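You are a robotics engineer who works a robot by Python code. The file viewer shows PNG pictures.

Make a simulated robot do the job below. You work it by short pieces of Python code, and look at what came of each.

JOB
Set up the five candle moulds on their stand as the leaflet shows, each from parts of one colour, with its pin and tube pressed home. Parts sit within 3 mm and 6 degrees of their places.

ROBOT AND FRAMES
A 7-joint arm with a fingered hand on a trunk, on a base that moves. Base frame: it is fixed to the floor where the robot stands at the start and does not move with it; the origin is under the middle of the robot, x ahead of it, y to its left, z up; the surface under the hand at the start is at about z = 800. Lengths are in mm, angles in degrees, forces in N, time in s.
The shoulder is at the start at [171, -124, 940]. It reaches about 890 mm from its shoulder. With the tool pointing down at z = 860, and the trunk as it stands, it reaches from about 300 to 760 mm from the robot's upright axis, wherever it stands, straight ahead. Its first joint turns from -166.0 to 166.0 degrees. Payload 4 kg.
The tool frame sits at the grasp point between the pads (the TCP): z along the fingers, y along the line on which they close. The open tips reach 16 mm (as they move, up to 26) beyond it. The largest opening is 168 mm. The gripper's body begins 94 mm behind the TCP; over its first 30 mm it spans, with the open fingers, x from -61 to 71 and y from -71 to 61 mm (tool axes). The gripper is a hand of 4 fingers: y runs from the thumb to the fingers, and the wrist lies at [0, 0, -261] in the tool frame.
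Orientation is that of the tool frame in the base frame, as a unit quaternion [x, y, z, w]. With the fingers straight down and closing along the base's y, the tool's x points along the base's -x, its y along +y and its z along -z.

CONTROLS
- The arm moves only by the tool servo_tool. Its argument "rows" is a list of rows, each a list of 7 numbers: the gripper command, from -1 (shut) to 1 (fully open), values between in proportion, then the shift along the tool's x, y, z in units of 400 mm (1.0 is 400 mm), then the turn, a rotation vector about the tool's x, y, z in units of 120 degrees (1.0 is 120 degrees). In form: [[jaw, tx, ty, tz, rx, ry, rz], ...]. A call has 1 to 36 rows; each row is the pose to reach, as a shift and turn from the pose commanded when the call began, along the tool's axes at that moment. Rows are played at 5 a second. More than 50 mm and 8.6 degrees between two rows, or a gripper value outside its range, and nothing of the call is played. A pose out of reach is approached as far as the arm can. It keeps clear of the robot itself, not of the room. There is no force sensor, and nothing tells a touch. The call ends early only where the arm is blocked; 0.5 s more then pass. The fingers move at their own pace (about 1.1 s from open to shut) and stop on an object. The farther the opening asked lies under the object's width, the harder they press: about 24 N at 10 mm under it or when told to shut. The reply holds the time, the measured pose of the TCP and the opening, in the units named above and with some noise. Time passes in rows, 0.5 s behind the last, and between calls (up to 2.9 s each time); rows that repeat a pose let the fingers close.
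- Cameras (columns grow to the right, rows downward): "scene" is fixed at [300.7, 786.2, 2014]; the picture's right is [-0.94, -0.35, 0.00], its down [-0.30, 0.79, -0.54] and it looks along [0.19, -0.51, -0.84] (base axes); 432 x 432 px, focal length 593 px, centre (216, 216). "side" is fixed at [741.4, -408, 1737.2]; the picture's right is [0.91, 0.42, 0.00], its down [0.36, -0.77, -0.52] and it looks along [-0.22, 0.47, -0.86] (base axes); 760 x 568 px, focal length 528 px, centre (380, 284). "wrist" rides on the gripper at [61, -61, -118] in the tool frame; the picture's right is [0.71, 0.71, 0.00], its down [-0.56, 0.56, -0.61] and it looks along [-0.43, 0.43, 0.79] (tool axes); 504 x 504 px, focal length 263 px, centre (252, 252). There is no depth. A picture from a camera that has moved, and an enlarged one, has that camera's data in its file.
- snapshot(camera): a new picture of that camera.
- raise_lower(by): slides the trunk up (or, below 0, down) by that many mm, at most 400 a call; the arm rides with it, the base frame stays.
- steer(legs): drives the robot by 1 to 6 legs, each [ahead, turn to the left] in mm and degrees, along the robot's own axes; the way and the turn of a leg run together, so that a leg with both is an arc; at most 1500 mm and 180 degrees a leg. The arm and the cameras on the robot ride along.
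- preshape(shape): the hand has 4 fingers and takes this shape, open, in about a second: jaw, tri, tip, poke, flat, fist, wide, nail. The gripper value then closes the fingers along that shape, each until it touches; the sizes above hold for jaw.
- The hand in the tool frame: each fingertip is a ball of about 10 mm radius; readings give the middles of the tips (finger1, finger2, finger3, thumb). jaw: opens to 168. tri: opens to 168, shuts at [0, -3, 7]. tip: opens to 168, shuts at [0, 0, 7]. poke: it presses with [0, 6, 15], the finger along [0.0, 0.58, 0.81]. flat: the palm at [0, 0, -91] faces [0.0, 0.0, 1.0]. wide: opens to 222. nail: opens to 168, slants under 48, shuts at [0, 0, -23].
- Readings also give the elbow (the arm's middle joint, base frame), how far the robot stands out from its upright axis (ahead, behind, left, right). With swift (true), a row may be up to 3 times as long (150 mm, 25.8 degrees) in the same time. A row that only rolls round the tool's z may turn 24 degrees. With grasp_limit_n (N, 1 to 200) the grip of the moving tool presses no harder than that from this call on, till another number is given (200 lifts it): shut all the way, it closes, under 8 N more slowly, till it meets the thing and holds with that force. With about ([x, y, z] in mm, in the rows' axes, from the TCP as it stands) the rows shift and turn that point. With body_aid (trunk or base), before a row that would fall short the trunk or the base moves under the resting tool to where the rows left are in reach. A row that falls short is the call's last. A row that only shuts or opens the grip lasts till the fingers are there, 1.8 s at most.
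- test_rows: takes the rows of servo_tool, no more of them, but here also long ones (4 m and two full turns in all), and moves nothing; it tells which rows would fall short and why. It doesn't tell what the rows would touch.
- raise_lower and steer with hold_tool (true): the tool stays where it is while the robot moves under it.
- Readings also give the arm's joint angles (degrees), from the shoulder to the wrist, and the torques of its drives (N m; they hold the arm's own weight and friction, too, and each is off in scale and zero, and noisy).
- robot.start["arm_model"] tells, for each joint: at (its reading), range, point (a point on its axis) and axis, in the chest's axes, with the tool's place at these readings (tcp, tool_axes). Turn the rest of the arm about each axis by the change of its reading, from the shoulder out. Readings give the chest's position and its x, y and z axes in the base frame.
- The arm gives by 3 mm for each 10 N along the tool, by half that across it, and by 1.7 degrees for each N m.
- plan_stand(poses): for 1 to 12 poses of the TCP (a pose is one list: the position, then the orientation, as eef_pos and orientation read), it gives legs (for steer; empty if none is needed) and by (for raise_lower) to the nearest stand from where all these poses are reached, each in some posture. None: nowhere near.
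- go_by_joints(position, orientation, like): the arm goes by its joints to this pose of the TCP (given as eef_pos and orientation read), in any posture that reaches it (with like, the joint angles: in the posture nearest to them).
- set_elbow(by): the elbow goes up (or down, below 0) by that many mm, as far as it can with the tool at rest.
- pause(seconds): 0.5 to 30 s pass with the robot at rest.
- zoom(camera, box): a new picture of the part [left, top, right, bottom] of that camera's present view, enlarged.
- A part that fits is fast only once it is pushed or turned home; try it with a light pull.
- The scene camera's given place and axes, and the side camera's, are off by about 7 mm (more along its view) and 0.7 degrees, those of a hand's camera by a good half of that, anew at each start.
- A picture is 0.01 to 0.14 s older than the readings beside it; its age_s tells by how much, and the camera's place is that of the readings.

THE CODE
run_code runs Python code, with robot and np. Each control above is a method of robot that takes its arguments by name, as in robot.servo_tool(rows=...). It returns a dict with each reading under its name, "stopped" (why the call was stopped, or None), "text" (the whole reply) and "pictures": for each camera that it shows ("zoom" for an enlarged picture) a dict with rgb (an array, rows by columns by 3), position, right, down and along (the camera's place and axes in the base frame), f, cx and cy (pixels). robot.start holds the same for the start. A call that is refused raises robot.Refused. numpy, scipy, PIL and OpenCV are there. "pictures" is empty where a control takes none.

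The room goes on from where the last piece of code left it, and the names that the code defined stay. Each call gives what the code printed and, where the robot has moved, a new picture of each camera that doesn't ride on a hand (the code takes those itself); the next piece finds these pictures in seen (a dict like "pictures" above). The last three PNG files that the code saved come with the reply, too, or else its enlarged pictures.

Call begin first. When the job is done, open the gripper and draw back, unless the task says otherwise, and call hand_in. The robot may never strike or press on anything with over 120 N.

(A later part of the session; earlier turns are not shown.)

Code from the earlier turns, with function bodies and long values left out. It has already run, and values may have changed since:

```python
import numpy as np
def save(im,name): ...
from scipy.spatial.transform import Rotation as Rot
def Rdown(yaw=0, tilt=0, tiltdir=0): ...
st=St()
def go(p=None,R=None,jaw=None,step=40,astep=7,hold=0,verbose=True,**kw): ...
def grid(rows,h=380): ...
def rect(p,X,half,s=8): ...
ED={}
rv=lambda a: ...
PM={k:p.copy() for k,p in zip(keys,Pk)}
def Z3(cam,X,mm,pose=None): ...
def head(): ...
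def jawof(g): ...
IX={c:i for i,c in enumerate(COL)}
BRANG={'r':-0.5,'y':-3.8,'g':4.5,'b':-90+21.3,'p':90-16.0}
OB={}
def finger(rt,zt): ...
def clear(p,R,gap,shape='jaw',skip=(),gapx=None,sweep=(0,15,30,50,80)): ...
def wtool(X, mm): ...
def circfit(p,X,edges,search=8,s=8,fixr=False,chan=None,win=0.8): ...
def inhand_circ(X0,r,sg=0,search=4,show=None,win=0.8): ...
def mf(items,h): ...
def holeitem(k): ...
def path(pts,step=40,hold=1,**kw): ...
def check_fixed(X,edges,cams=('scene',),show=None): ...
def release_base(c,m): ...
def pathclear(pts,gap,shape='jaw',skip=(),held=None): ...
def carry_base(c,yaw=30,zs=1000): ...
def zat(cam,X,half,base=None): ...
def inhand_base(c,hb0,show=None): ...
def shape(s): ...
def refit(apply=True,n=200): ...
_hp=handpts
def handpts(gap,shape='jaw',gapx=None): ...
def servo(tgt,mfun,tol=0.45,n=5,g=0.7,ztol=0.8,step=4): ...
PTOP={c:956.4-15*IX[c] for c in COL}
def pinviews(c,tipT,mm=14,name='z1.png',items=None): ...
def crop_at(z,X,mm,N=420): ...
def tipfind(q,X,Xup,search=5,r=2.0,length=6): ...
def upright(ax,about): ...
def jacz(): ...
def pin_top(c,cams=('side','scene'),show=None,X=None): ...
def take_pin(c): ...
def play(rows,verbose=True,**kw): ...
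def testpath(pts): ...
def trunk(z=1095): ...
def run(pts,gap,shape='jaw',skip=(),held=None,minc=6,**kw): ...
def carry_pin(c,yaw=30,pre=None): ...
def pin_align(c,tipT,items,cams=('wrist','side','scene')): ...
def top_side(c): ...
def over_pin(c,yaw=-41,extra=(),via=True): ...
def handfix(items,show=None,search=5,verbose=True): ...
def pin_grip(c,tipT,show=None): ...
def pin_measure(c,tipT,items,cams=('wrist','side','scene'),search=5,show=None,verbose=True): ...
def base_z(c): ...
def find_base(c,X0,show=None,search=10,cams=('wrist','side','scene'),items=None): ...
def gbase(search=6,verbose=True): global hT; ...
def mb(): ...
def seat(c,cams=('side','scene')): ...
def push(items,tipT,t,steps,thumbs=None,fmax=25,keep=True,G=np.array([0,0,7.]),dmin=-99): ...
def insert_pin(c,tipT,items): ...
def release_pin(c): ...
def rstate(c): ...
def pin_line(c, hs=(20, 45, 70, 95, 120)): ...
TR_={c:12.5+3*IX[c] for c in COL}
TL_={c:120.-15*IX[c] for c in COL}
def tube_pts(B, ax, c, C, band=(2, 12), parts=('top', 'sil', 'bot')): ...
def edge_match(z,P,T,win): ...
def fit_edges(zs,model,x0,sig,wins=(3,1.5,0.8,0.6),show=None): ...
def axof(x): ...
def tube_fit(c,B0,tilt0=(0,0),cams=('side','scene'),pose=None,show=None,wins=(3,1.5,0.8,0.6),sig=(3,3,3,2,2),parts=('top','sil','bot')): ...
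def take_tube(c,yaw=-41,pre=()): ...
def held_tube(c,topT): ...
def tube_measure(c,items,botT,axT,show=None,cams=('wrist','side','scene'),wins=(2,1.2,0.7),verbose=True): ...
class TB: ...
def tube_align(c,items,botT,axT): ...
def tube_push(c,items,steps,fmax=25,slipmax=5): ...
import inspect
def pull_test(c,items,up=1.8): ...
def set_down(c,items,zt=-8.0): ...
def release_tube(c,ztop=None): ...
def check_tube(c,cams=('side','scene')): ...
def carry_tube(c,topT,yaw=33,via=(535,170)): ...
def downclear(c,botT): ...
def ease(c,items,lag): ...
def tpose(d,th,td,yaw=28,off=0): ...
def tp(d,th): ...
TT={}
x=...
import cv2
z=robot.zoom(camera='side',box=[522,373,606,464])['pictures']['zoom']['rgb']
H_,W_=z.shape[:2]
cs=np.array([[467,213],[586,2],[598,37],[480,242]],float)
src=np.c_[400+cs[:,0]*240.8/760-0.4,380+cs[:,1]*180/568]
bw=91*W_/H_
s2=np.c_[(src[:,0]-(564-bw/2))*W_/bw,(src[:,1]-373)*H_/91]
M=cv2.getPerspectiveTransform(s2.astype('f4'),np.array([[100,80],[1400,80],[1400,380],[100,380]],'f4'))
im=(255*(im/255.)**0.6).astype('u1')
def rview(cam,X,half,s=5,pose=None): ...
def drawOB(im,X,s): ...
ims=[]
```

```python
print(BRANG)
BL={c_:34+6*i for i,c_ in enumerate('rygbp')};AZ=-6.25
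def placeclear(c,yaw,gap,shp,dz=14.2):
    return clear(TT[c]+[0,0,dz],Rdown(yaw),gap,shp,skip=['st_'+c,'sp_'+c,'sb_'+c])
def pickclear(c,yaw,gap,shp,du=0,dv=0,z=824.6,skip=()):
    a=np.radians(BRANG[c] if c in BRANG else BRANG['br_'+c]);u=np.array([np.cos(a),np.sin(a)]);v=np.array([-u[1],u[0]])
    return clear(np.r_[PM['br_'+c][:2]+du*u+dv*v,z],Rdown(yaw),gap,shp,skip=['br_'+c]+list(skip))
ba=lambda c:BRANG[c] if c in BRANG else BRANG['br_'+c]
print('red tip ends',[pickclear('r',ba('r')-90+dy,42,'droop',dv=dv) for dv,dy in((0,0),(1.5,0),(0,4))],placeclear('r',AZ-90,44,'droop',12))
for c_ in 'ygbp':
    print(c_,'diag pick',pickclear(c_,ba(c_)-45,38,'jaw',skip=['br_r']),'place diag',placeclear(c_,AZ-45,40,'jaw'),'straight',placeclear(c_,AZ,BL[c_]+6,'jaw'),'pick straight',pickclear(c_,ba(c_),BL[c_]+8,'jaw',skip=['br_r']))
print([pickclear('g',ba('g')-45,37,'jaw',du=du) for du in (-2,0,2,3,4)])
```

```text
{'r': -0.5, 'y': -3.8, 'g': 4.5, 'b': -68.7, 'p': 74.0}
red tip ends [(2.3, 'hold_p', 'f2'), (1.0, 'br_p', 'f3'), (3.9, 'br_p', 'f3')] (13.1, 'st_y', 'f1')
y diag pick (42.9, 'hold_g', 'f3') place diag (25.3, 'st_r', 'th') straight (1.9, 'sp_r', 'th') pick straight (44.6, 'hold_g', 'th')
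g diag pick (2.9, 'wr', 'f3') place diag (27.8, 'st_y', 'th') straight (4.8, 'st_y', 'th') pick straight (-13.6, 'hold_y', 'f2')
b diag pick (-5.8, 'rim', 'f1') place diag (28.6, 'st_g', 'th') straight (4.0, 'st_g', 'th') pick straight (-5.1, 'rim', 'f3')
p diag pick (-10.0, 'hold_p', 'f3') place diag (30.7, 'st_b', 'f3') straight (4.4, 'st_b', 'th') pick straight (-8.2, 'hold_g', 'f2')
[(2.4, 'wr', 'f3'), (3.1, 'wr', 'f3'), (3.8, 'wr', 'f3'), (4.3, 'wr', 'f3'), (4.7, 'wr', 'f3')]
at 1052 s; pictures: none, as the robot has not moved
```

```python
def Rz(a): return Rot.from_euler('z',a,degrees=True).as_matrix()
BD=dict(dl=0.,dw=0.,h=10.,H=14.,r=3.)
def br_model(c,X0,R0,d=None):
    d=d or BD;cache={}
    def local(C,d):
        l=BL[c]/2+d['dl'];w=7+d['dw'];P=[];T=[];K=[]
        def seg(a,b,n,k):
            a=np.array(a,float);b=np.array(b,float)
            for s in np.linspace(0.06,0.94,n): P.append(a+(b-a)*s);T.append((b-a)/np.linalg.norm(b-a));K.append(k)
        for s in (1,-1): seg((-l,s*w,0),(l,s*w,0),30,0);seg((s*l,-w,0),(s*l,w,0),12,0)
        for a in np.linspace(0,2*np.pi,30,endpoint=False): P.append([d['r']*np.cos(a),d['r']*np.sin(a),0]);T.append([-np.sin(a),np.cos(a),0]);K.append(1)
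        for s in (1,-1):
            if s*C[1]>12: 
                seg((-l+4,s*w,-d['h']),(l-4,s*w,-d['h']),24,2)
            if s*C[0]>BL[c]/2+5: seg((s*l,-w,-d['H']),(s*l,w,-d['H']),10,3)
            for s2 in (1,-1):
                if s*C[0]>BL[c]/2+5 or s2*C[1]>12: seg((s*l,s2*w,0),(s*l,s2*w,-d['h']),7,4)
        return np.array(P),np.array(T),np.array(K)
    def model(x,z):
        k=id(z)
        dd=d if len(x)==6 else dict(d,dl=x[6],dw=x[7],h=x[8],H=x[9],r=x[10])
        if k not in cache:
            C=R0.T@(z['position']-X0);P,T,K=local(C,dd);vis=np.ones(len(P),bool)
            if z.get('occ') is not None:
                W=X0+P@R0.T;S,rad=z['occ'];D=z['position']-W;D/=np.linalg.norm(D,axis=1)[:,None]
                V=S[None]-W[:,None];s=np.clip((V*D[:,None]).sum(2),0,None);vis=(np.linalg.norm(V-s[...,None]*D[:,None],axis=2)>rad[None]).all(1)
            cache[k]=(C,vis,P,T,K)
        C,vis,P,T,K=cache[k]
        if len(x)>6: P,T,K=local(C,dd)
        R=rv(x[3:6])@R0
        return x[:3]+P[vis]@R.T,T[vis]@R.T,K[vis]
    return model
def occl(pose,cam):
    ft=np.array(st.last['fingertips']);S=[];rad=[]
    for f in ft:
        r_=np.hypot(*f[:2]);dn=f[:2]/r_
        for (rr_,z_),ra in finger(r_,f[2]): S.append([*(dn*rr_),z_]);rad.append(ra+0.5)
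    if cam!='wrist':
        P,ra,N=_hp(30);m=np.array([n in('palm','cam','wrist') for n in N]);S+=list(P[m]);rad+=list(ra[m])
    return pose[0]+np.array(S)@pose[1].T,np.array(rad)
def br_fit(c,X0,R0,pose,cams=('wrist','side','scene'),wins=(2.5,1.5,0.8,0.6),sig=(3,3,3,4,4,4),show=None,dims=False):
    zs=[]
    for cam in cams:
        z=Z3(cam,X0-[0,0,5],BL[c]/2+12,pose);z['occ']=occl(pose,cam) if pose is not None else None
        if len(br_model(c,X0,R0)(np.r_[X0,0,0,0],z)[0])>15: zs.append(z)
    x0=np.r_[X0,0,0,0]
    if dims: x0=np.r_[x0,BD['dl'],BD['dw'],BD['h'],BD['H'],BD['r']];sig=np.r_[sig,1,1,1,1,1]
    x,inl=fit_edges(zs,br_model(c,X0,R0),x0,sig,wins,show)
    return x[:3],rv(x[3:6])@R0,inl,x[6:]
def brang(Rb): return np.degrees([np.arctan2(Rb[1,0],Rb[0,0]),np.arcsin(Rb[2,0]),np.arcsin(Rb[2,1])])
c='y';k='br_y';R=Rdown(ba(c)-45)
go(jaw=jawof(40),hold=1,verbose=False)
run([(np.r_[PM[k][:2],900],R),(np.r_[PM[k][:2],850],R,15)],40,skip=[k])
pose=handfix([holeitem(k)]);sh=[]
X,Rb,inl,dm=br_fit(c,PM[k].copy(),Rz(ba(c)),pose,show=sh,dims=True);print(X-PM[k],brang(Rb),inl,dm)
save(grid([sh],560),'z1.png')
```

```text
(54.9, 'hold_g', 'f3', array([487., 375., 850.])) every row is in reach
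at [488.  374.5 848.6] err [ 0.79 -0.32 -1.4 ] rot [-0.05 -0.1  -0.23] gap 41.7 q [38.2, -84.7, 21.5, 121.1, 0.1, 37.3, 9.3]
handfix ['br_y'] true-cmd [ 0.19  1.29 -1.81] true-meas [-0.61  1.61 -0.41  0.01  0.   -0.  ] res [ 0.1 -0.1  0.1]
[-0.12  0.02  0.05] [-3.86  0.05  0.41] [135, 83] [-0.11 -0.03  8.54 13.43  3.04]
at 1055 s; pictures: scene, side, z1.png
```

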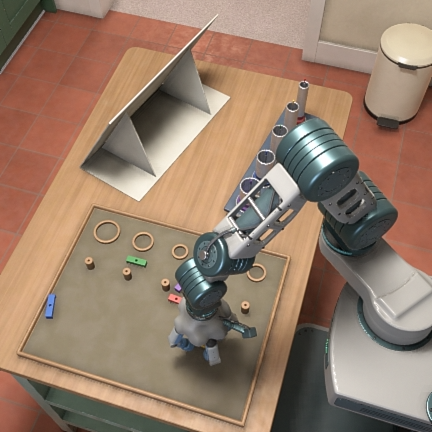

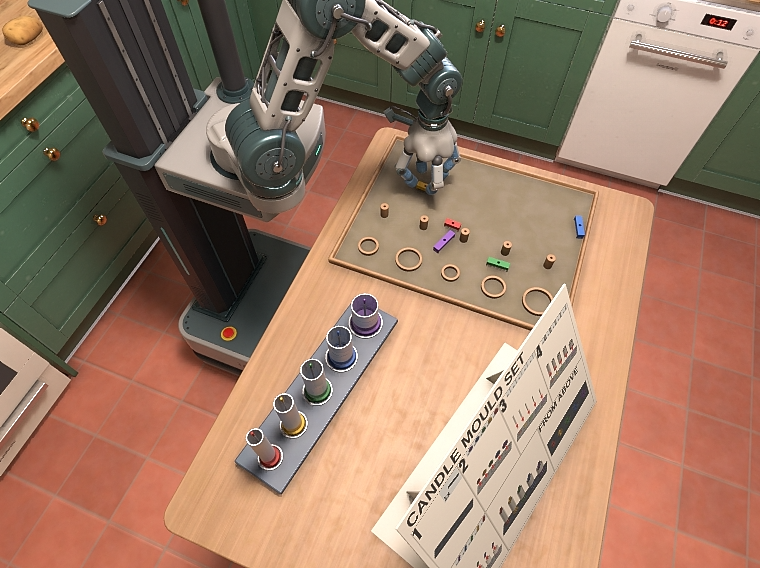

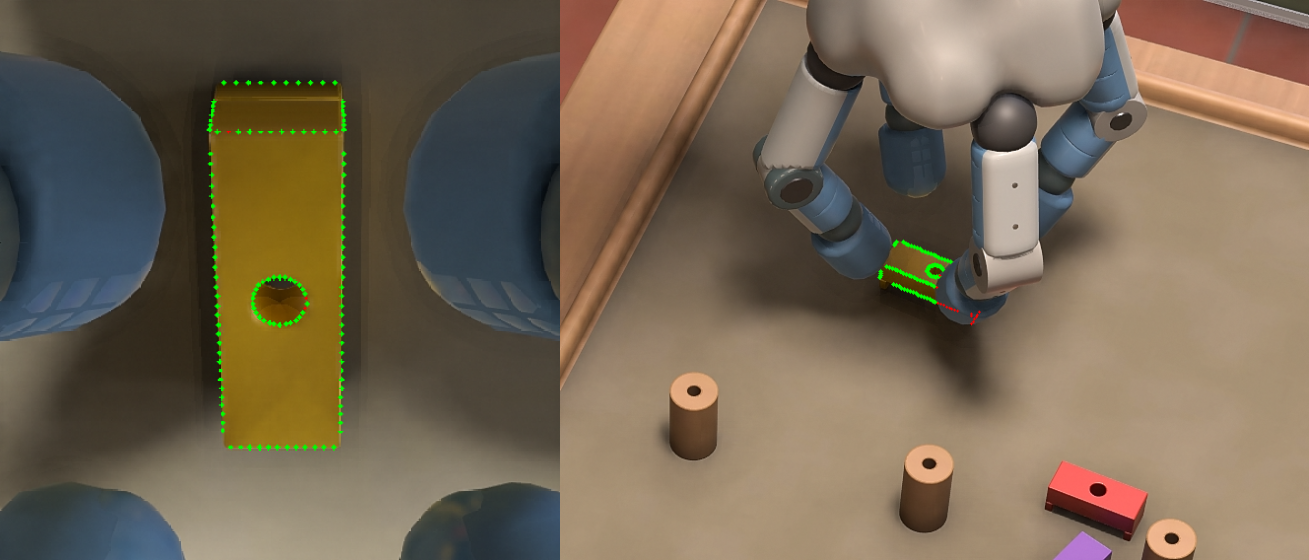

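```python
BD.update(dl=-0.05,dw=-0.03,h=8.5,H=13.5)
def br_inhand(c,XT,RT,items=(),cams=('wrist','side','scene'),show=None,wins=(2.5,1.5,0.8,0.6),verbose=True,sig=(3,3,3,4,4,4)):
    pose=handfix(items,verbose=False);st.true=pose;p,R=pose
    X,Rb,inl,_=br_fit(c,p+R@XT,R@RT,pose,cams,wins,sig,show)
    XT=R.T@(X-p);RT=R.T@Rb
    if verbose: print('bridge',X,'az,pitch,roll',brang(Rb),'tool',XT,inl,'n',st.nob)
    return X,Rb,XT,RT
def grab_diag(c,du=0,z=4.6,lim=10,gap=38):
    k='br_'+c;a=np.radians(ba(c));t=PM[k]+du*np.r_[np.cos(a),np.sin(a),0]
    go(jaw=jawof(gap),hold=2,verbose=False)
    m=mf([holeitem(k)],np.zeros(3))
    servo(t+[0,0,22],m,tol=1.0,n=3,ztol=2);assert st.nob==1
    servo(t+[0,0,z+2],m,step=5,tol=0.8,n=2,g=0.5,ztol=1.5);servo(t+[0,0,z],m,tol=0.6,n=4,g=0.5,ztol=0.6);assert st.nob==1
    p,R=st.true;XT=R.T@(PM[k]-p);RT=R.T@Rz(ba(c))
    a=wtool([0,0,6],40)['rgb']
    go(jaw=jawof(30),hold=2,grasp_limit_n=lim,verbose=False);go(jaw=jawof(14),hold=5,verbose=False);print(st.last['fingertips'],st.last['finger_gap'])
    b=wtool([0,0,6],40)['rgb']
    go(st.p+[0,0,14],step=3,hold=1,verbose=False)
    sh=[];X,Rb,XT,RT=br_inhand(c,XT,RT,cams=('wrist',),show=sh)
    save(grid([[a,b]+sh+[Z3('side',X,45)['rgb']]],450),'z3.png');return XT,RT
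XT,RT=grab_diag('y')
```

```text
servo left [0.13 0.15 0.98] after 2 gap 37.2 tq [-10.5, -4.18]
servo left [ 0.24 -0.09 -0.78] after 1 gap 37.2 tq [-11.51, -4.36]
servo left [-0.04 -0.47 -0.46] after 1 gap 37.2 tq [-11.33, -4.17]
[[14.8, -0.5, 3.8], [0.1, 18.8, 5.9], [-20.2, -0.3, 5.9], [-0.2, -16.5, 5.0]] 23.0
bridge [491.23 373.02 828.58] az,pitch,roll [-5.91  4.79 -1.07] tool [-3.09  2.35 12.23] [53] n 0
at 1065 s; pictures: scene, side, z3.png
```

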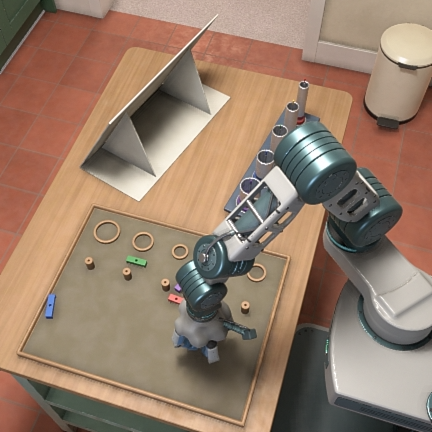

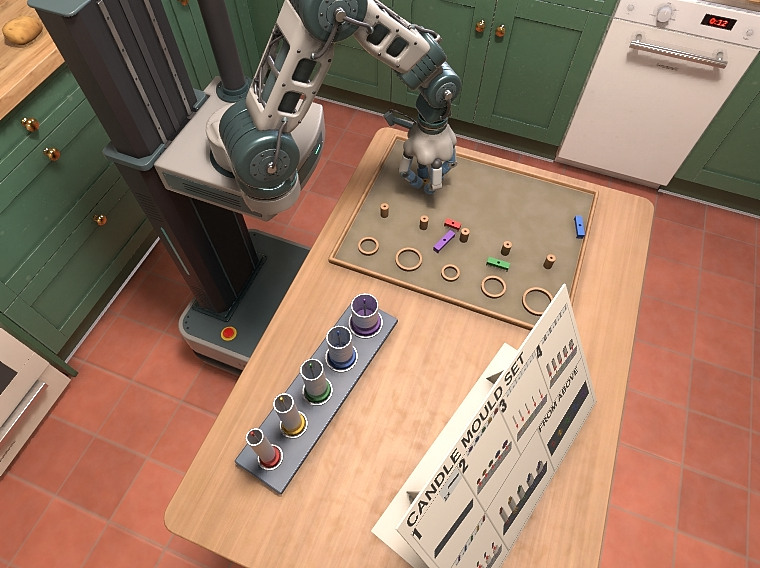

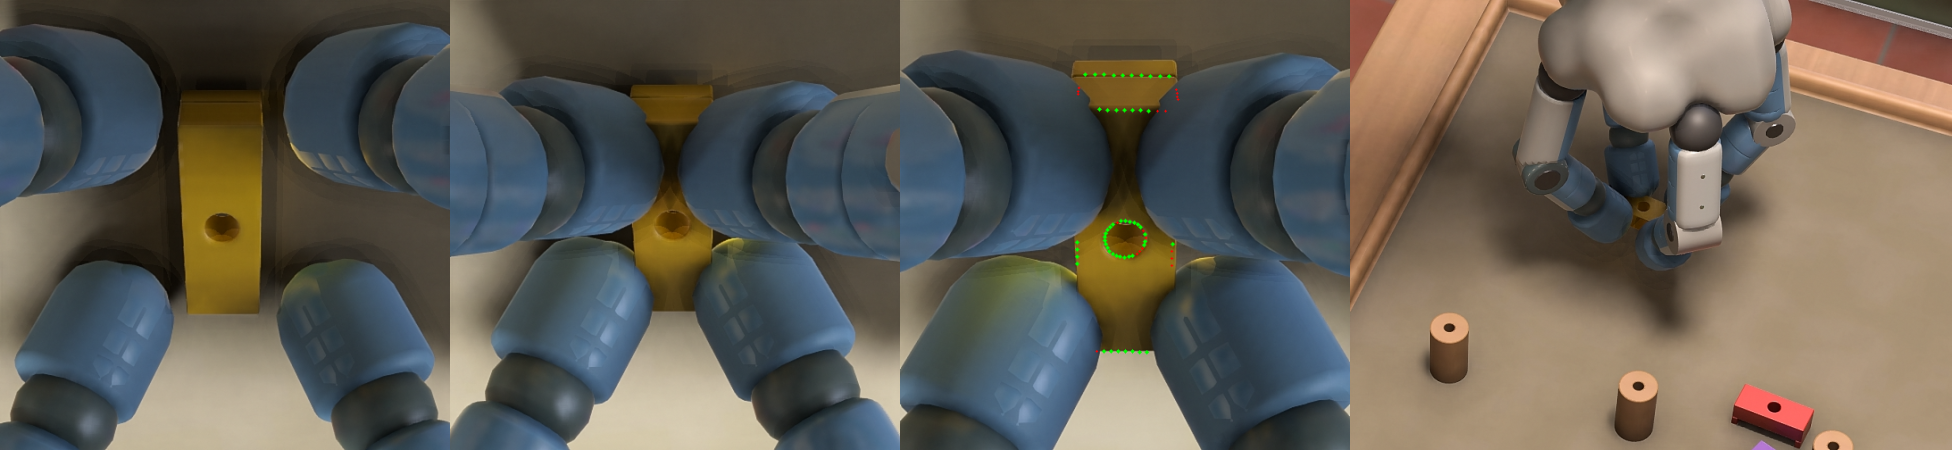

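```python
Xw=st.p+st.R@np.array([0,0,9.])
a=wtool([0,0,9],28)['rgb'];b=crop_at(Z3('side',Xw,30),Xw,30)['rgb'];d=crop_at(Z3('scene',Xw,30),Xw,30)['rgb']
save(grid([[a,b,d]],640),'z1.png')
for z0 in (4.6,7,9,12):
    sh=[];X,Rb,XT2,RT2=br_inhand(c,np.array([0,0,z0]),st.R.T@Rz(ba(c)),cams=('wrist','side'),show=sh,sig=(3,3,3,8,8,8))
print(st.last['fingertips'],st.p)
```

```text
bridge [485.43 373.88 837.84] az,pitch,roll [-2.98 -1.85  0.35] tool [ 1.35 -1.44  2.96] [61, 28] n 0
bridge [488.01 373.59 833.21] az,pitch,roll [-8.05  2.19 -3.49] tool [-0.55  0.31  7.59] [47, 13] n 0
bridge [487.53 373.41 833.94] az,pitch,roll [-4.    1.55 -0.82] tool [-0.38 -0.17  6.86] [43, 7] n 0
bridge [487.22 373.24 828.88] az,pitch,roll [-4.82 14.81 -5.09] tool [-0.29 -0.54 11.92] [45, 10] n 0
[[16.2, -0.4, 3.7], [0.1, 18.8, 5.9], [-18.7, -0.2, 4.8], [-0.2, -16.5, 5.0]] [487.12 373.32 841.14]
at 1065 s; pictures: z1.png
```

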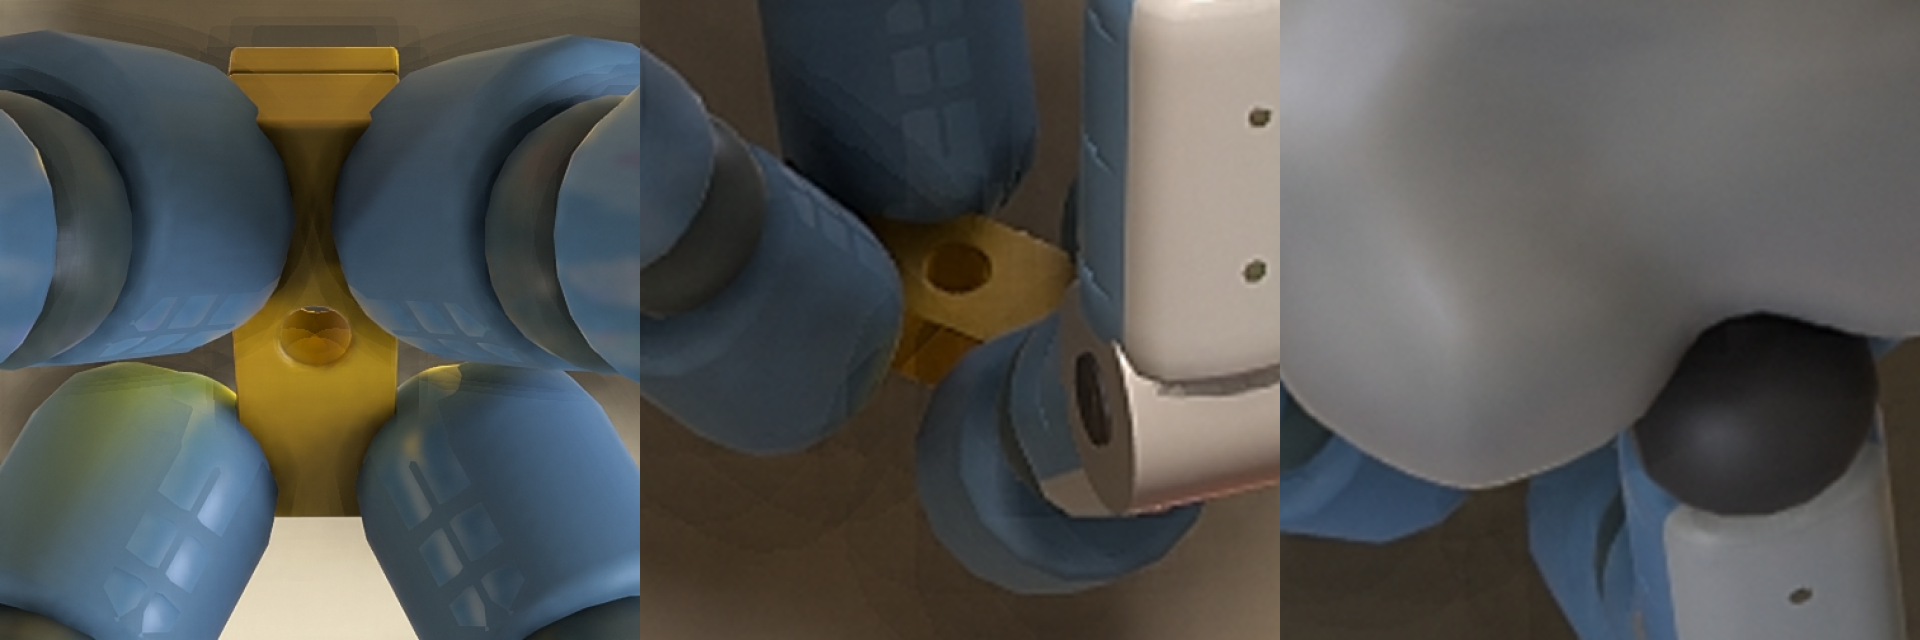

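```python
go(st.p+[0,0,-8],step=3,hold=1,verbose=False)
go(hold=4,grasp_limit_n=4,verbose=False);print(st.last['fingertips'],st.last['finger_gap'])
sh=[];X,Rb,XT,RT=br_inhand(c,np.array([1,-1,3.5]),st.R.T@Rz(ba(c)),cams=('wrist','side'),show=sh)
X,Rb,XT,RT=br_inhand(c,XT,RT,cams=('wrist',),wins=(1,0.7,0.5))
save(grid([[wtool([0,0,9],28)['rgb']]+sh],640),'z1.png')
```

```text
[[16.2, -0.3, 5.3], [-0.3, 20.3, 5.9], [-20.8, -0.4, 5.6], [0.0, -18.0, 4.9]] 23.7
bridge [486.76 373.9  828.59] az,pitch,roll [-4.43 -2.73  0.61] tool [ 0.95 -1.1   3.1 ] [68, 49] n 0
bridge [487.   373.79 828.18] az,pitch,roll [-4.05 -2.83  1.39] tool [ 0.71 -0.99  3.52] [71] n 0
at 1068 s; pictures: scene, side
```

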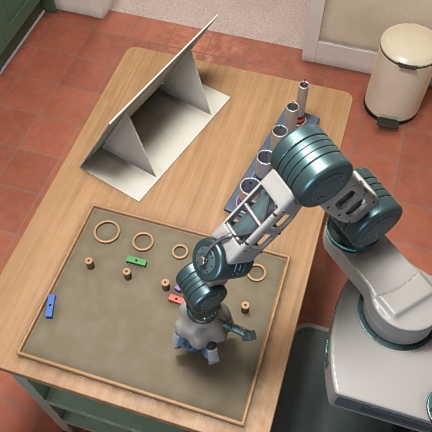

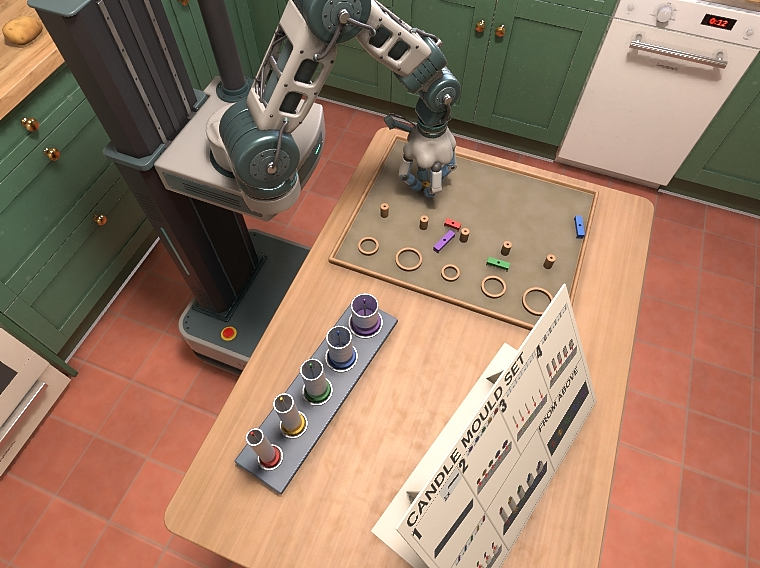

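```python
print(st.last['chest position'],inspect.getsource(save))
sh=[];X,Rb,XT,RT=br_inhand(c,XT,RT,cams=('wrist','side'),show=sh,wins=(1,0.7,0.5))
save(grid([sh],640),'z2.png')
```

```text
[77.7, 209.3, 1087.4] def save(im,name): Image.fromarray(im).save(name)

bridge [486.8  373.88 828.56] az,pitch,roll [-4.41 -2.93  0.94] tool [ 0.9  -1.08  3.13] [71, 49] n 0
at 1068 s; pictures: z2.png
```

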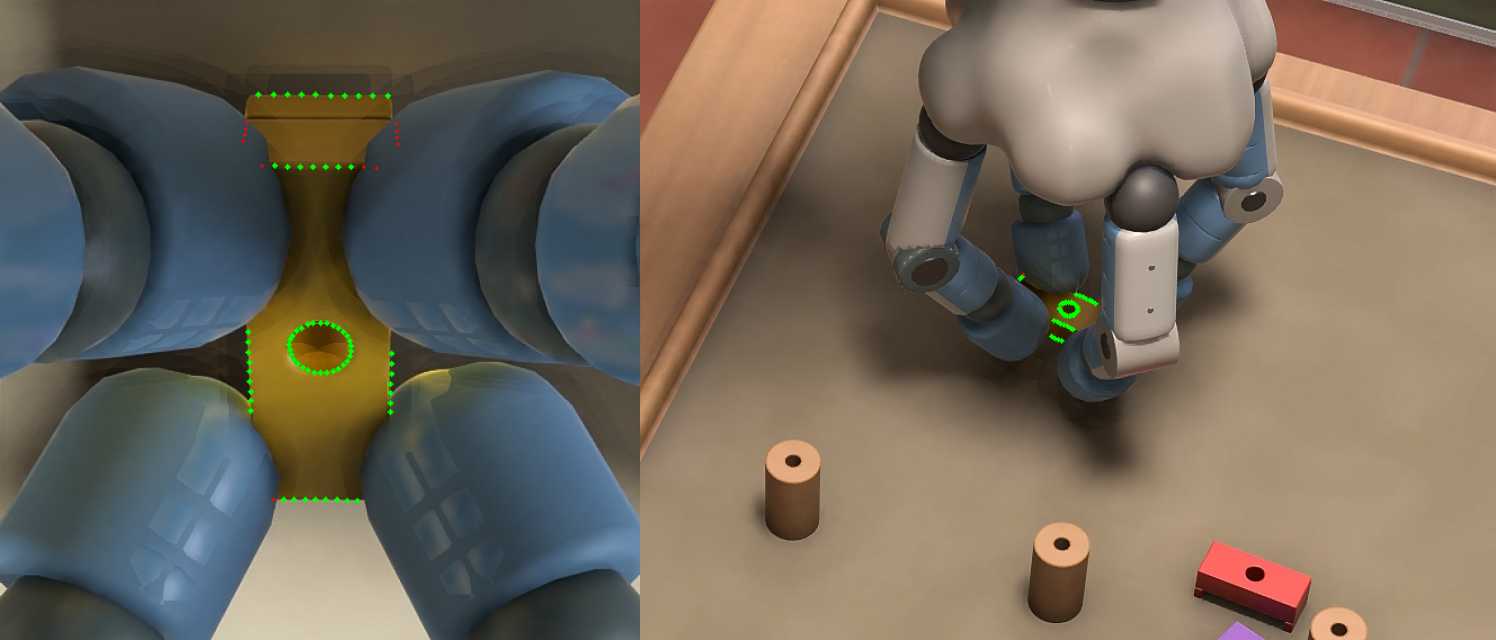

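```python
def held_br(c,XT,RT):
    s=np.linspace(-BL[c]/2+5,BL[c]/2-5,7);return (XT+np.c_[s,0*s,0*s-7]@RT.T,10.)
def br_pose(X,XT,RT,az=AZ):
    R=Rz(az)@RT.T;return np.array(X)-R@XT,R
run([(np.r_[st.p[:2],900],st.R,15),(np.r_[560,330,960],st.R)],24,skip=['br_y'],held=held_br(c,XT,RT));del OB['br_y']
PT={};sh=[]
for cc in 'rygbp':
    Xn=pin_top(cc,X=np.r_[TT[cc][:2],PTOP[cc]+12],show=sh);PT[cc]=Xn;print('   vs tube top',Xn-TT[cc])
save(grid([sh[::2],sh[1::2]],300),'z1.png')
```

```text
(54.6, 'hold_g', 'f3', array([487., 373., 843.])) every row is in reach
at [560.2 331.9 957.8] err [ 0.2  1.9 -2.2] rot [-0.05 -0.1  -0.23] gap 23.4 q [41.8, -74.9, 14.2, 106.0, 0.1, 59.6, -4.2]
pin top r [ 484.96 -295.93  968.14] over base [ -0.01   0.45 132.2 ] rise vs tray 13.7 [0.0, 0.0] [np.float64(0.78), np.float64(0.7)]
   vs tube top [ 0.02  0.23 20.52]
pin top y [ 492.21 -229.87  953.76] over base [ -0.02   0.24 117.78] rise vs tray 14.4 [0.0, 0.0] [np.float64(0.82), np.float64(0.64)]
   vs tube top [-0.05  0.03 21.17]
pin top g [ 500.39 -157.09  939.1 ] over base [  0.23   0.34 103.14] rise vs tray 14.7 [0.1, 0.1] [np.float64(0.7), np.float64(0.35)]
   vs tube top [-0.03 -0.02 21.27]
pin top b [510.03 -78.19 921.32] over base [ 0.56  2.   85.27] rise vs tray 11.9 [1.6, 1.6] [np.float64(0.74), np.float64(0.07)]
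   vs tube top [ 0.74  1.73 18.4 ]
pin top p [518.76   5.6  905.54] over base [ 0.9   2.72 69.38] rise vs tray 11.1 [2.1, 2.1] [np.float64(0.72), np.float64(0.22)]
   vs tube top [ 1.03  2.3  17.48]
at 1071 s; pictures: scene, side, z1.png
```

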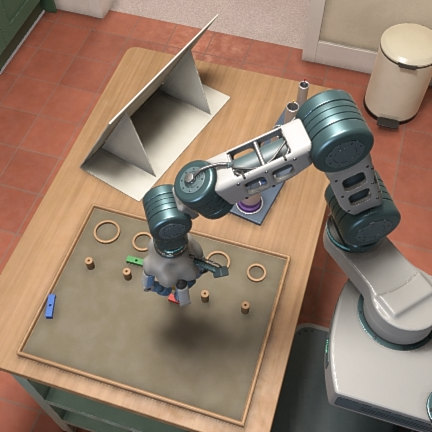

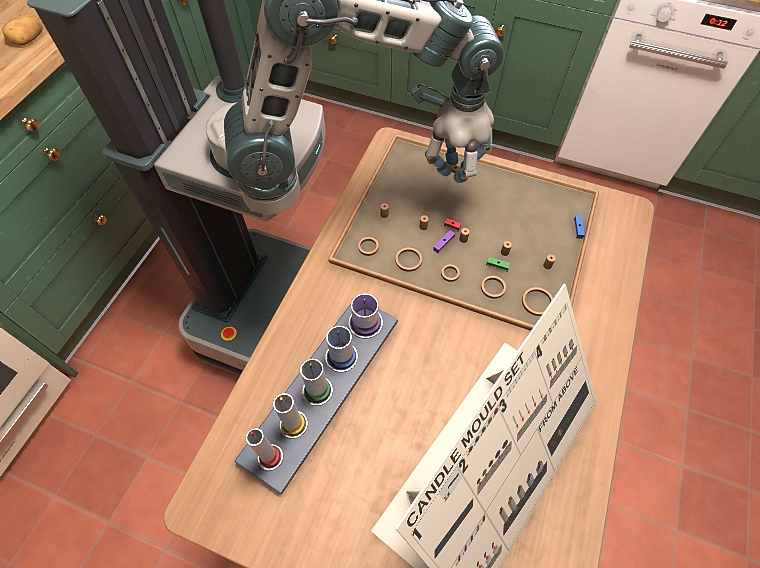

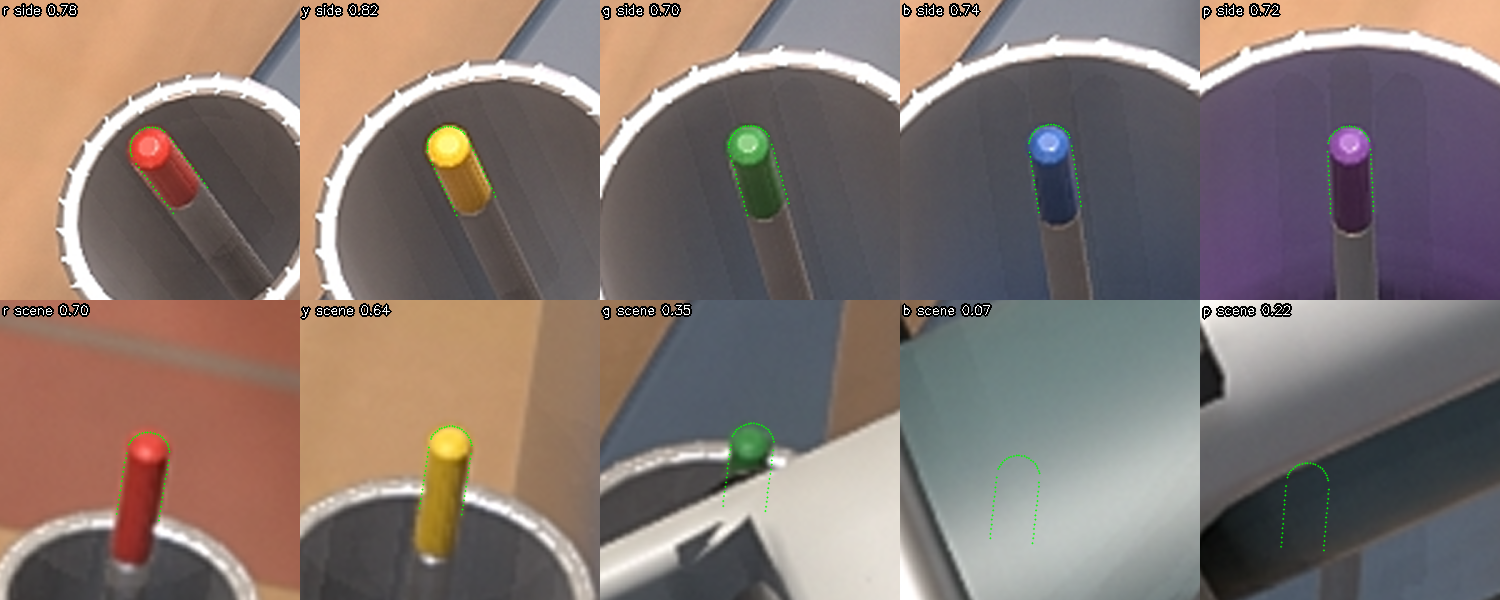

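```python
for cc in 'bp': PT[cc]=TT[cc]+[0,0,21.2]
T=TT[c];p,R=br_pose(T+[0,0,46],XT,RT)
run([(np.r_[570,150,1000],st.R),(np.r_[560,-150,1005],R),(p+[0,0,22],R,25),(p,R,8)],24,skip=['sp_y'],held=held_br(c,XT,RT))
def titem(cc): return ('top_'+cc,TT[cc],ED['tube_'+cc])
def ritem(cc): return ('ring_'+cc,PM['ring_'+cc],ED['ring_'+cc])
sh=[];handfix([titem(q) for q in 'ryg']+[ritem(q) for q in 'ryg'],show=sh)
save(grid([sh],300),'z1.png');save(robot.snapshot(camera='wrist')['pictures']['wrist']['rgb'],'z2.png')
sh=[];X,Rb,XT2,RT2=br_inhand(c,XT,RT,[titem(q) for q in 'ryg'],show=sh);save(grid([sh],560),'z3.png');print(X-T)
```

```text
(28.6, 'st_y', 'held', array([ 494., -230.,  982.])) every row is in reach
at [ 491.9 -227.6  981.8] err [-1.6   2.26  0.01] rot [-0.46 -0.04 -0.51] gap 23.6 q [83.9, -38.8, 22.9, 88.6, -1.7, 65.3, -78.5]
handfix ['top_g', 'ring_r', 'ring_y', 'ring_g'] true-cmd [-0.03  1.27 -0.78] true-meas [ 1.57 -0.99 -0.79  0.01  0.02  0.09] res [-0.7  0.6 -0.3  0.9  0.5 -0.   1.7 -0.1 -0.4 -0.8]
bridge [ 493.24 -229.16  976.31] az,pitch,roll [-5.77  2.96 -0.1 ] tool [-0.01  0.01  5.63] [74, 11, 49] n 1
[ 0.98  0.74 43.72]
at 1078 s; pictures: scene, side, z1.png, z2.png, z3.png
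```

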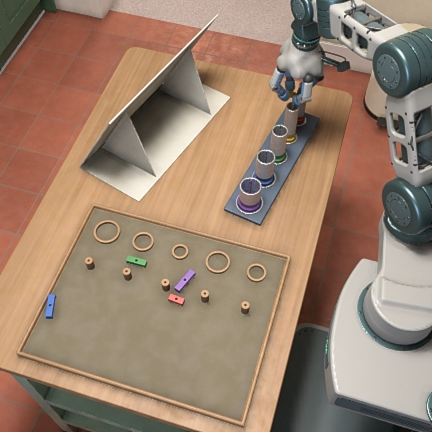

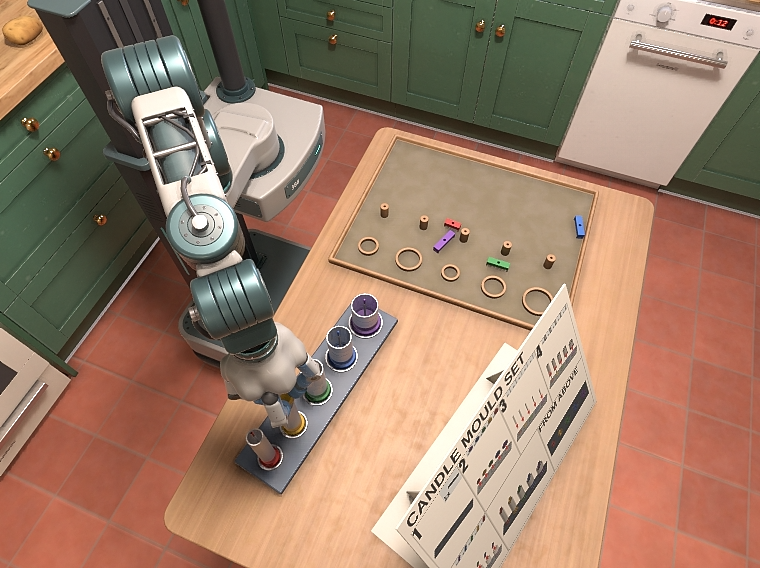

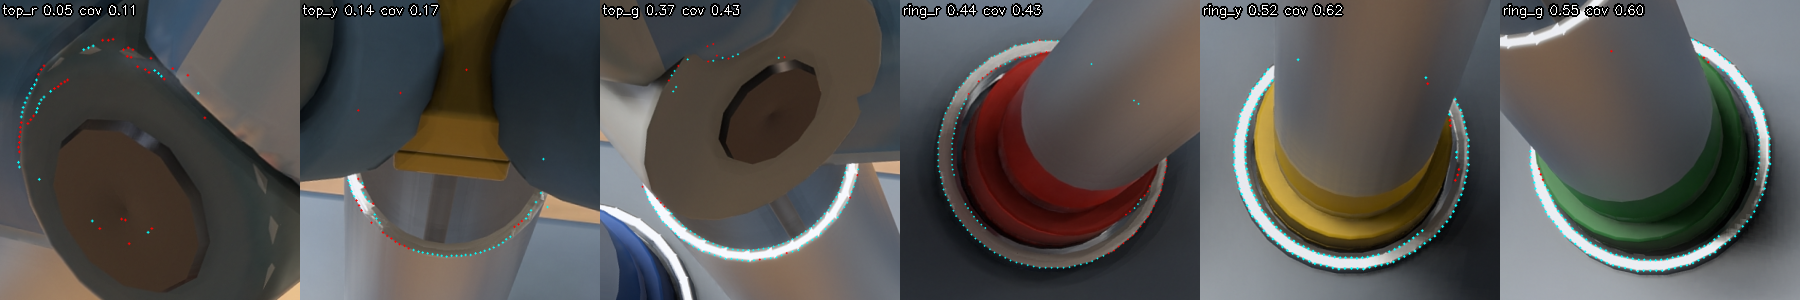

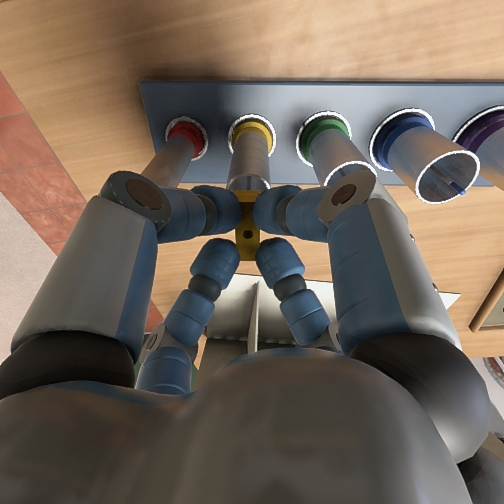

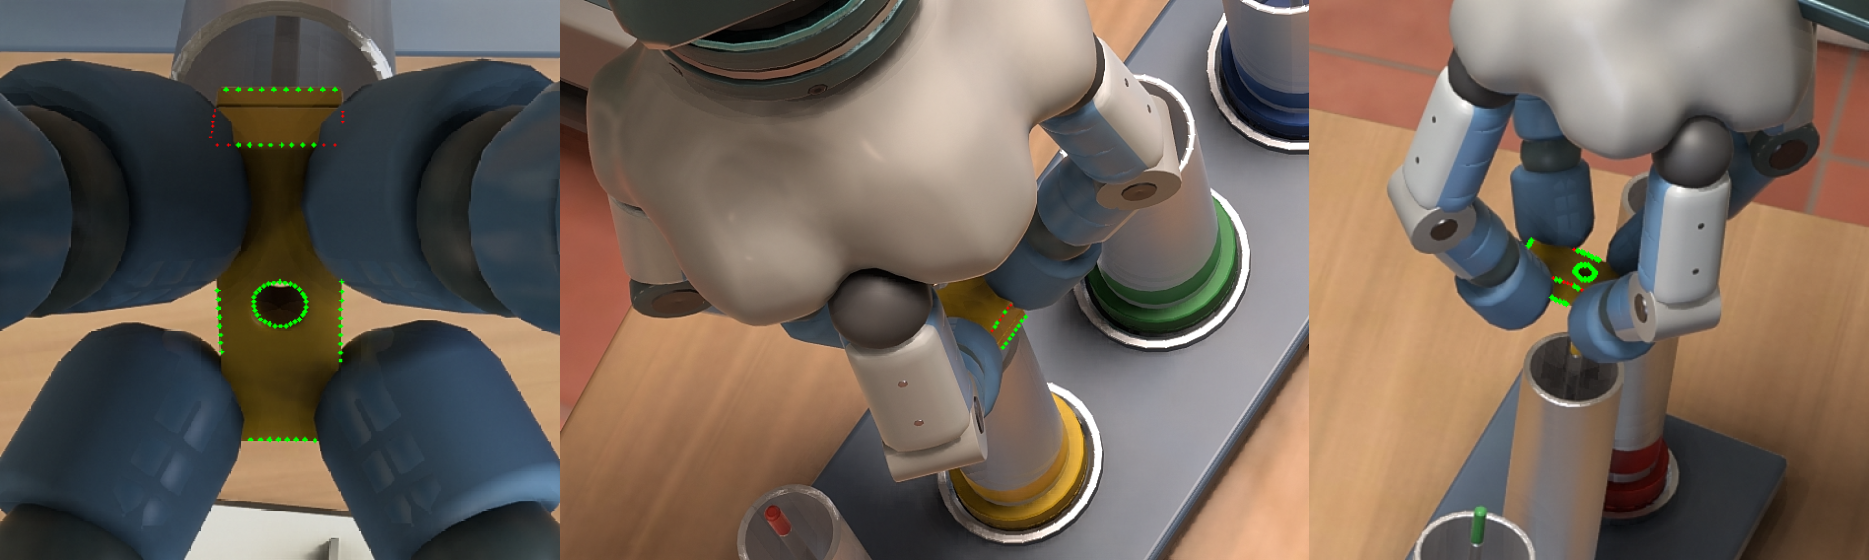

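```python
class BB: pass
BB.XT,BB.RT=XT2,RT2
def bitems(c):
    i=IX[c];cs='rygbp'[max(i-1,0):i+3] if i<3 else 'ygbp'
    return [ritem(q) for q in cs]+[titem(q) for q in cs if IX[q]==i+2 and q not in BB.done]
BB.done=''
def bm(v=True,show=None,cams=('wrist','side','scene')):
    X,Rb,BB.XT,BB.RT=br_inhand(c,BB.XT,BB.RT,bitems(c),show=show,verbose=False,wins=(1.5,0.9,0.6),cams=cams);BB.X=X;BB.Rb=Rb
    if v: print('hole-T',X-TT[c],'ang',brang(Rb),'tool',BB.XT,'hand z-T %.1f'%(st.true[0][2]-TT[c][2]),'lag %.1f'%(st.true[0][2]-st.p[2]),'n',st.nob,st.last['joint torques'][2:4])
    return X
def blevel(az=AZ,g=1.):
    Q=Rot.from_rotvec(Rot.from_matrix(Rz(az)@BB.Rb.T).as_rotvec()*g).as_matrix();P=st.p+st.R@BB.XT;Rn=Q@st.R
    go(P-Rn@BB.XT,Rn,hold=1,astep=1.5,verbose=False)
bm();bm();blevel();bm();bm()
servo(TT[c]+[0,0,36],lambda:bm(),tol=0.6,n=4,g=0.5,ztol=1.2)
sh=[];bm(show=sh);save(grid([sh],560),'z3.png');print(st.last['fingertips'])
```

```text
hole-T [ 0.75  1.17 43.74] ang [-6.04  2.65 -1.25] tool [ 0.39 -0.48  4.46] hand z-T 48.2 lag -1.0 n 5 [-12.92, -6.09]
hole-T [ 0.76  1.2  43.8 ] ang [-6.13  2.38 -2.22] tool [ 0.42 -0.46  4.43] hand z-T 48.2 lag -1.0 n 5 [-12.92, -6.09]
hole-T [ 0.09  1.41 42.73] ang [-6.48  0.41  1.  ] tool [ 0.44 -0.37  4.55] hand z-T 47.3 lag -1.9 n 5 [-12.97, -6.13]
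hole-T [ 0.15  1.41 42.75] ang [-6.15 -0.08  1.59] tool [ 0.4  -0.31  4.52] hand z-T 47.3 lag -1.9 n 5 [-12.97, -6.13]
hole-T [ 0.16  1.4  42.78] ang [-6.16 -0.18  0.85] tool [ 0.39 -0.3   4.49] hand z-T 47.3 lag -1.9 n 5 [-12.97, -6.13]
hole-T [-0.82  0.57 37.15] ang [-5.82 -0.25  2.38] tool [ 0.2  -0.43  4.35] hand z-T 41.5 lag -1.2 n 5 [-13.6, -6.04]
hole-T [ 0.7  -0.31 36.62] ang [-5.99 -0.14  1.77] tool [ 0.18 -0.37  4.49] hand z-T 41.1 lag -1.0 n 5 [-13.45, -5.94]
hole-T [ 0.66 -0.65 35.97] ang [-5.94 -0.43  2.27] tool [ 0.16 -0.37  4.45] hand z-T 40.4 lag -1.4 n 5 [-13.47, -6.03]
hole-T [ 0.3   0.23 35.99] ang [-6.33 -0.47  1.68] tool [ 0.17 -0.37  4.41] hand z-T 40.4 lag -1.4 n 5 [-12.89, -6.31]
servo left [-0.3  -0.23  0.01] after 3 gap 24.2 tq [-12.89, -6.31]
hole-T [ 0.27  0.24 36.  ] ang [-6.18 -0.43  1.79] tool [ 0.17 -0.36  4.41] hand z-T 40.4 lag -1.4 n 5 [-12.89, -6.31]
[[18.7, -0.1, 4.4], [-0.3, 20.3, 5.9], [-20.9, -0.4, 5.9], [0.0, -18.0, 4.9]]
at 1083 s; pictures: scene, side, z3.png
```

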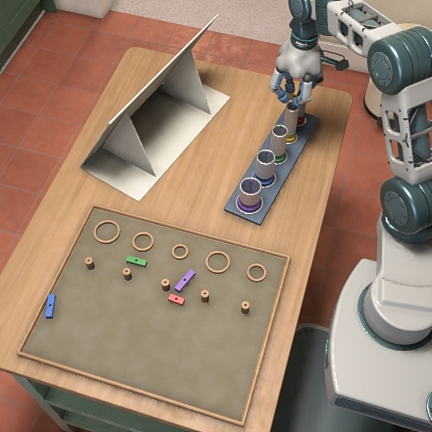

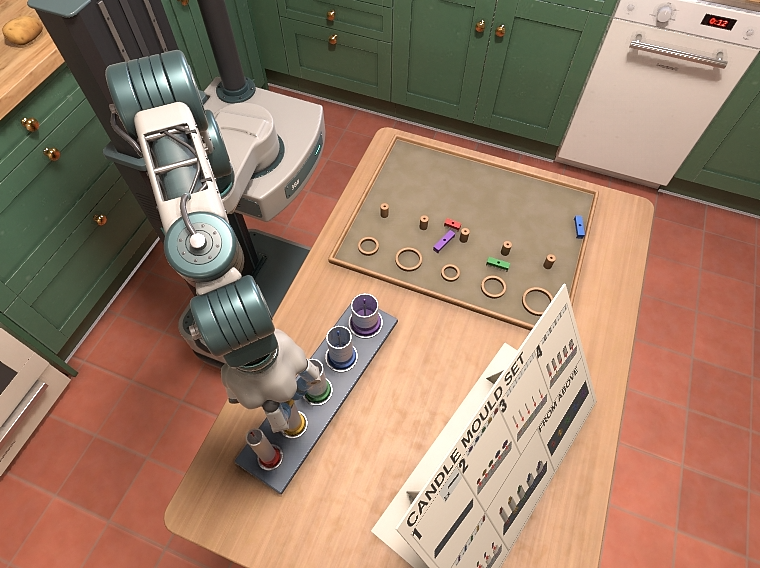

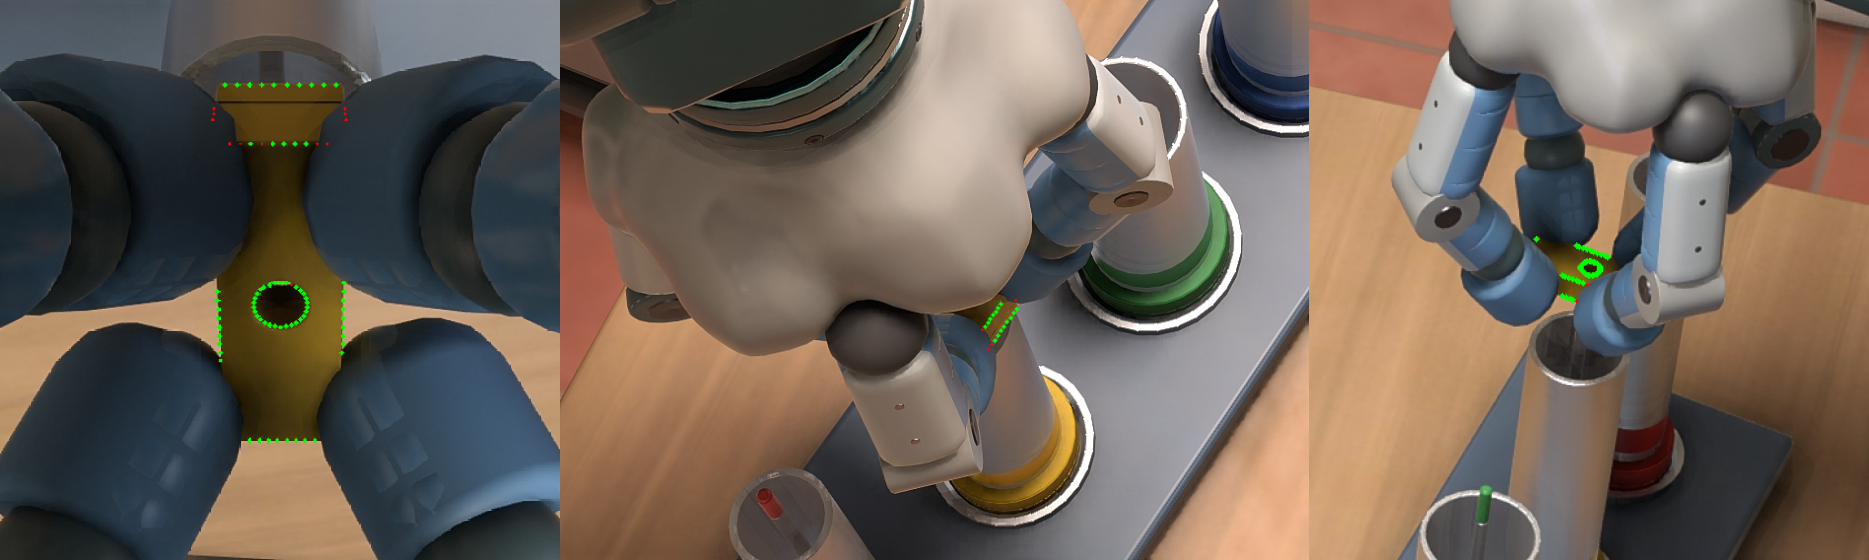

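```python
def bdown(zt,step=2.5,lagmax=2.2,n=12):
    lag0=st.true[0][2]-st.p[2];z0=BB.XT[2]
    for i in range(n):
        dz=min(step,BB.X[2]-TT[c][2]-zt)
        if dz<0.5: break
        e=TT[c][:2]-BB.X[:2];e=np.where(np.abs(e)>0.5,0.45*e,0)
        go(st.p+np.r_[e,-dz],step=1.5,hold=1,verbose=False);sh=[];bm(show=sh)
        if st.true[0][2]-st.p[2]-lag0>lagmax or abs(BB.XT[2]-z0)>1.5 or np.abs(brang(BB.Rb)[1:]).max()>6: print('STOP');break
    save(grid([sh],560),'z3.png')
bdown(19)
```

```text
hole-T [-1.21  0.42 32.97] ang [-6.37 -0.85  2.21] tool [ 0.25 -0.34  4.29] hand z-T 37.3 lag -2.1 n 5 [-13.38, -5.93]
hole-T [ 0.2  -0.47 30.02] ang [-5.9   0.52  1.19] tool [ 0.2  -0.37  4.89] hand z-T 34.9 lag -1.9 n 5 [-13.66, -6.07]
hole-T [-0.22 -0.17 26.94] ang [-5.83  0.18  0.72] tool [ 0.21 -0.38  4.88] hand z-T 31.8 lag -2.5 n 5 [-13.43, -6.15]
hole-T [ 0.82  0.03 25.76] ang [-5.93  0.05  1.47] tool [ 0.25 -0.37  4.63] hand z-T 30.4 lag -1.4 n 5 [-13.35, -5.96]
hole-T [-0.5   0.11 23.56] ang [-6.03 -0.3   1.28] tool [ 0.26 -0.41  4.41] hand z-T 28.0 lag -1.4 n 5 [-13.44, -6.17]
hole-T [-0.45 -0.36 21.27] ang [-6.4  -0.56  1.22] tool [ 0.31 -0.43  4.23] hand z-T 25.5 lag -1.3 n 5 [-13.42, -5.83]
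hole-T [-0.18 -0.66 18.88] ang [-6.73 -0.4   0.88] tool [ 0.24 -0.31  4.56] hand z-T 23.5 lag -1.1 n 5 [-13.52, -6.0]
at 1094 s; pictures: scene, side, z3.png
```

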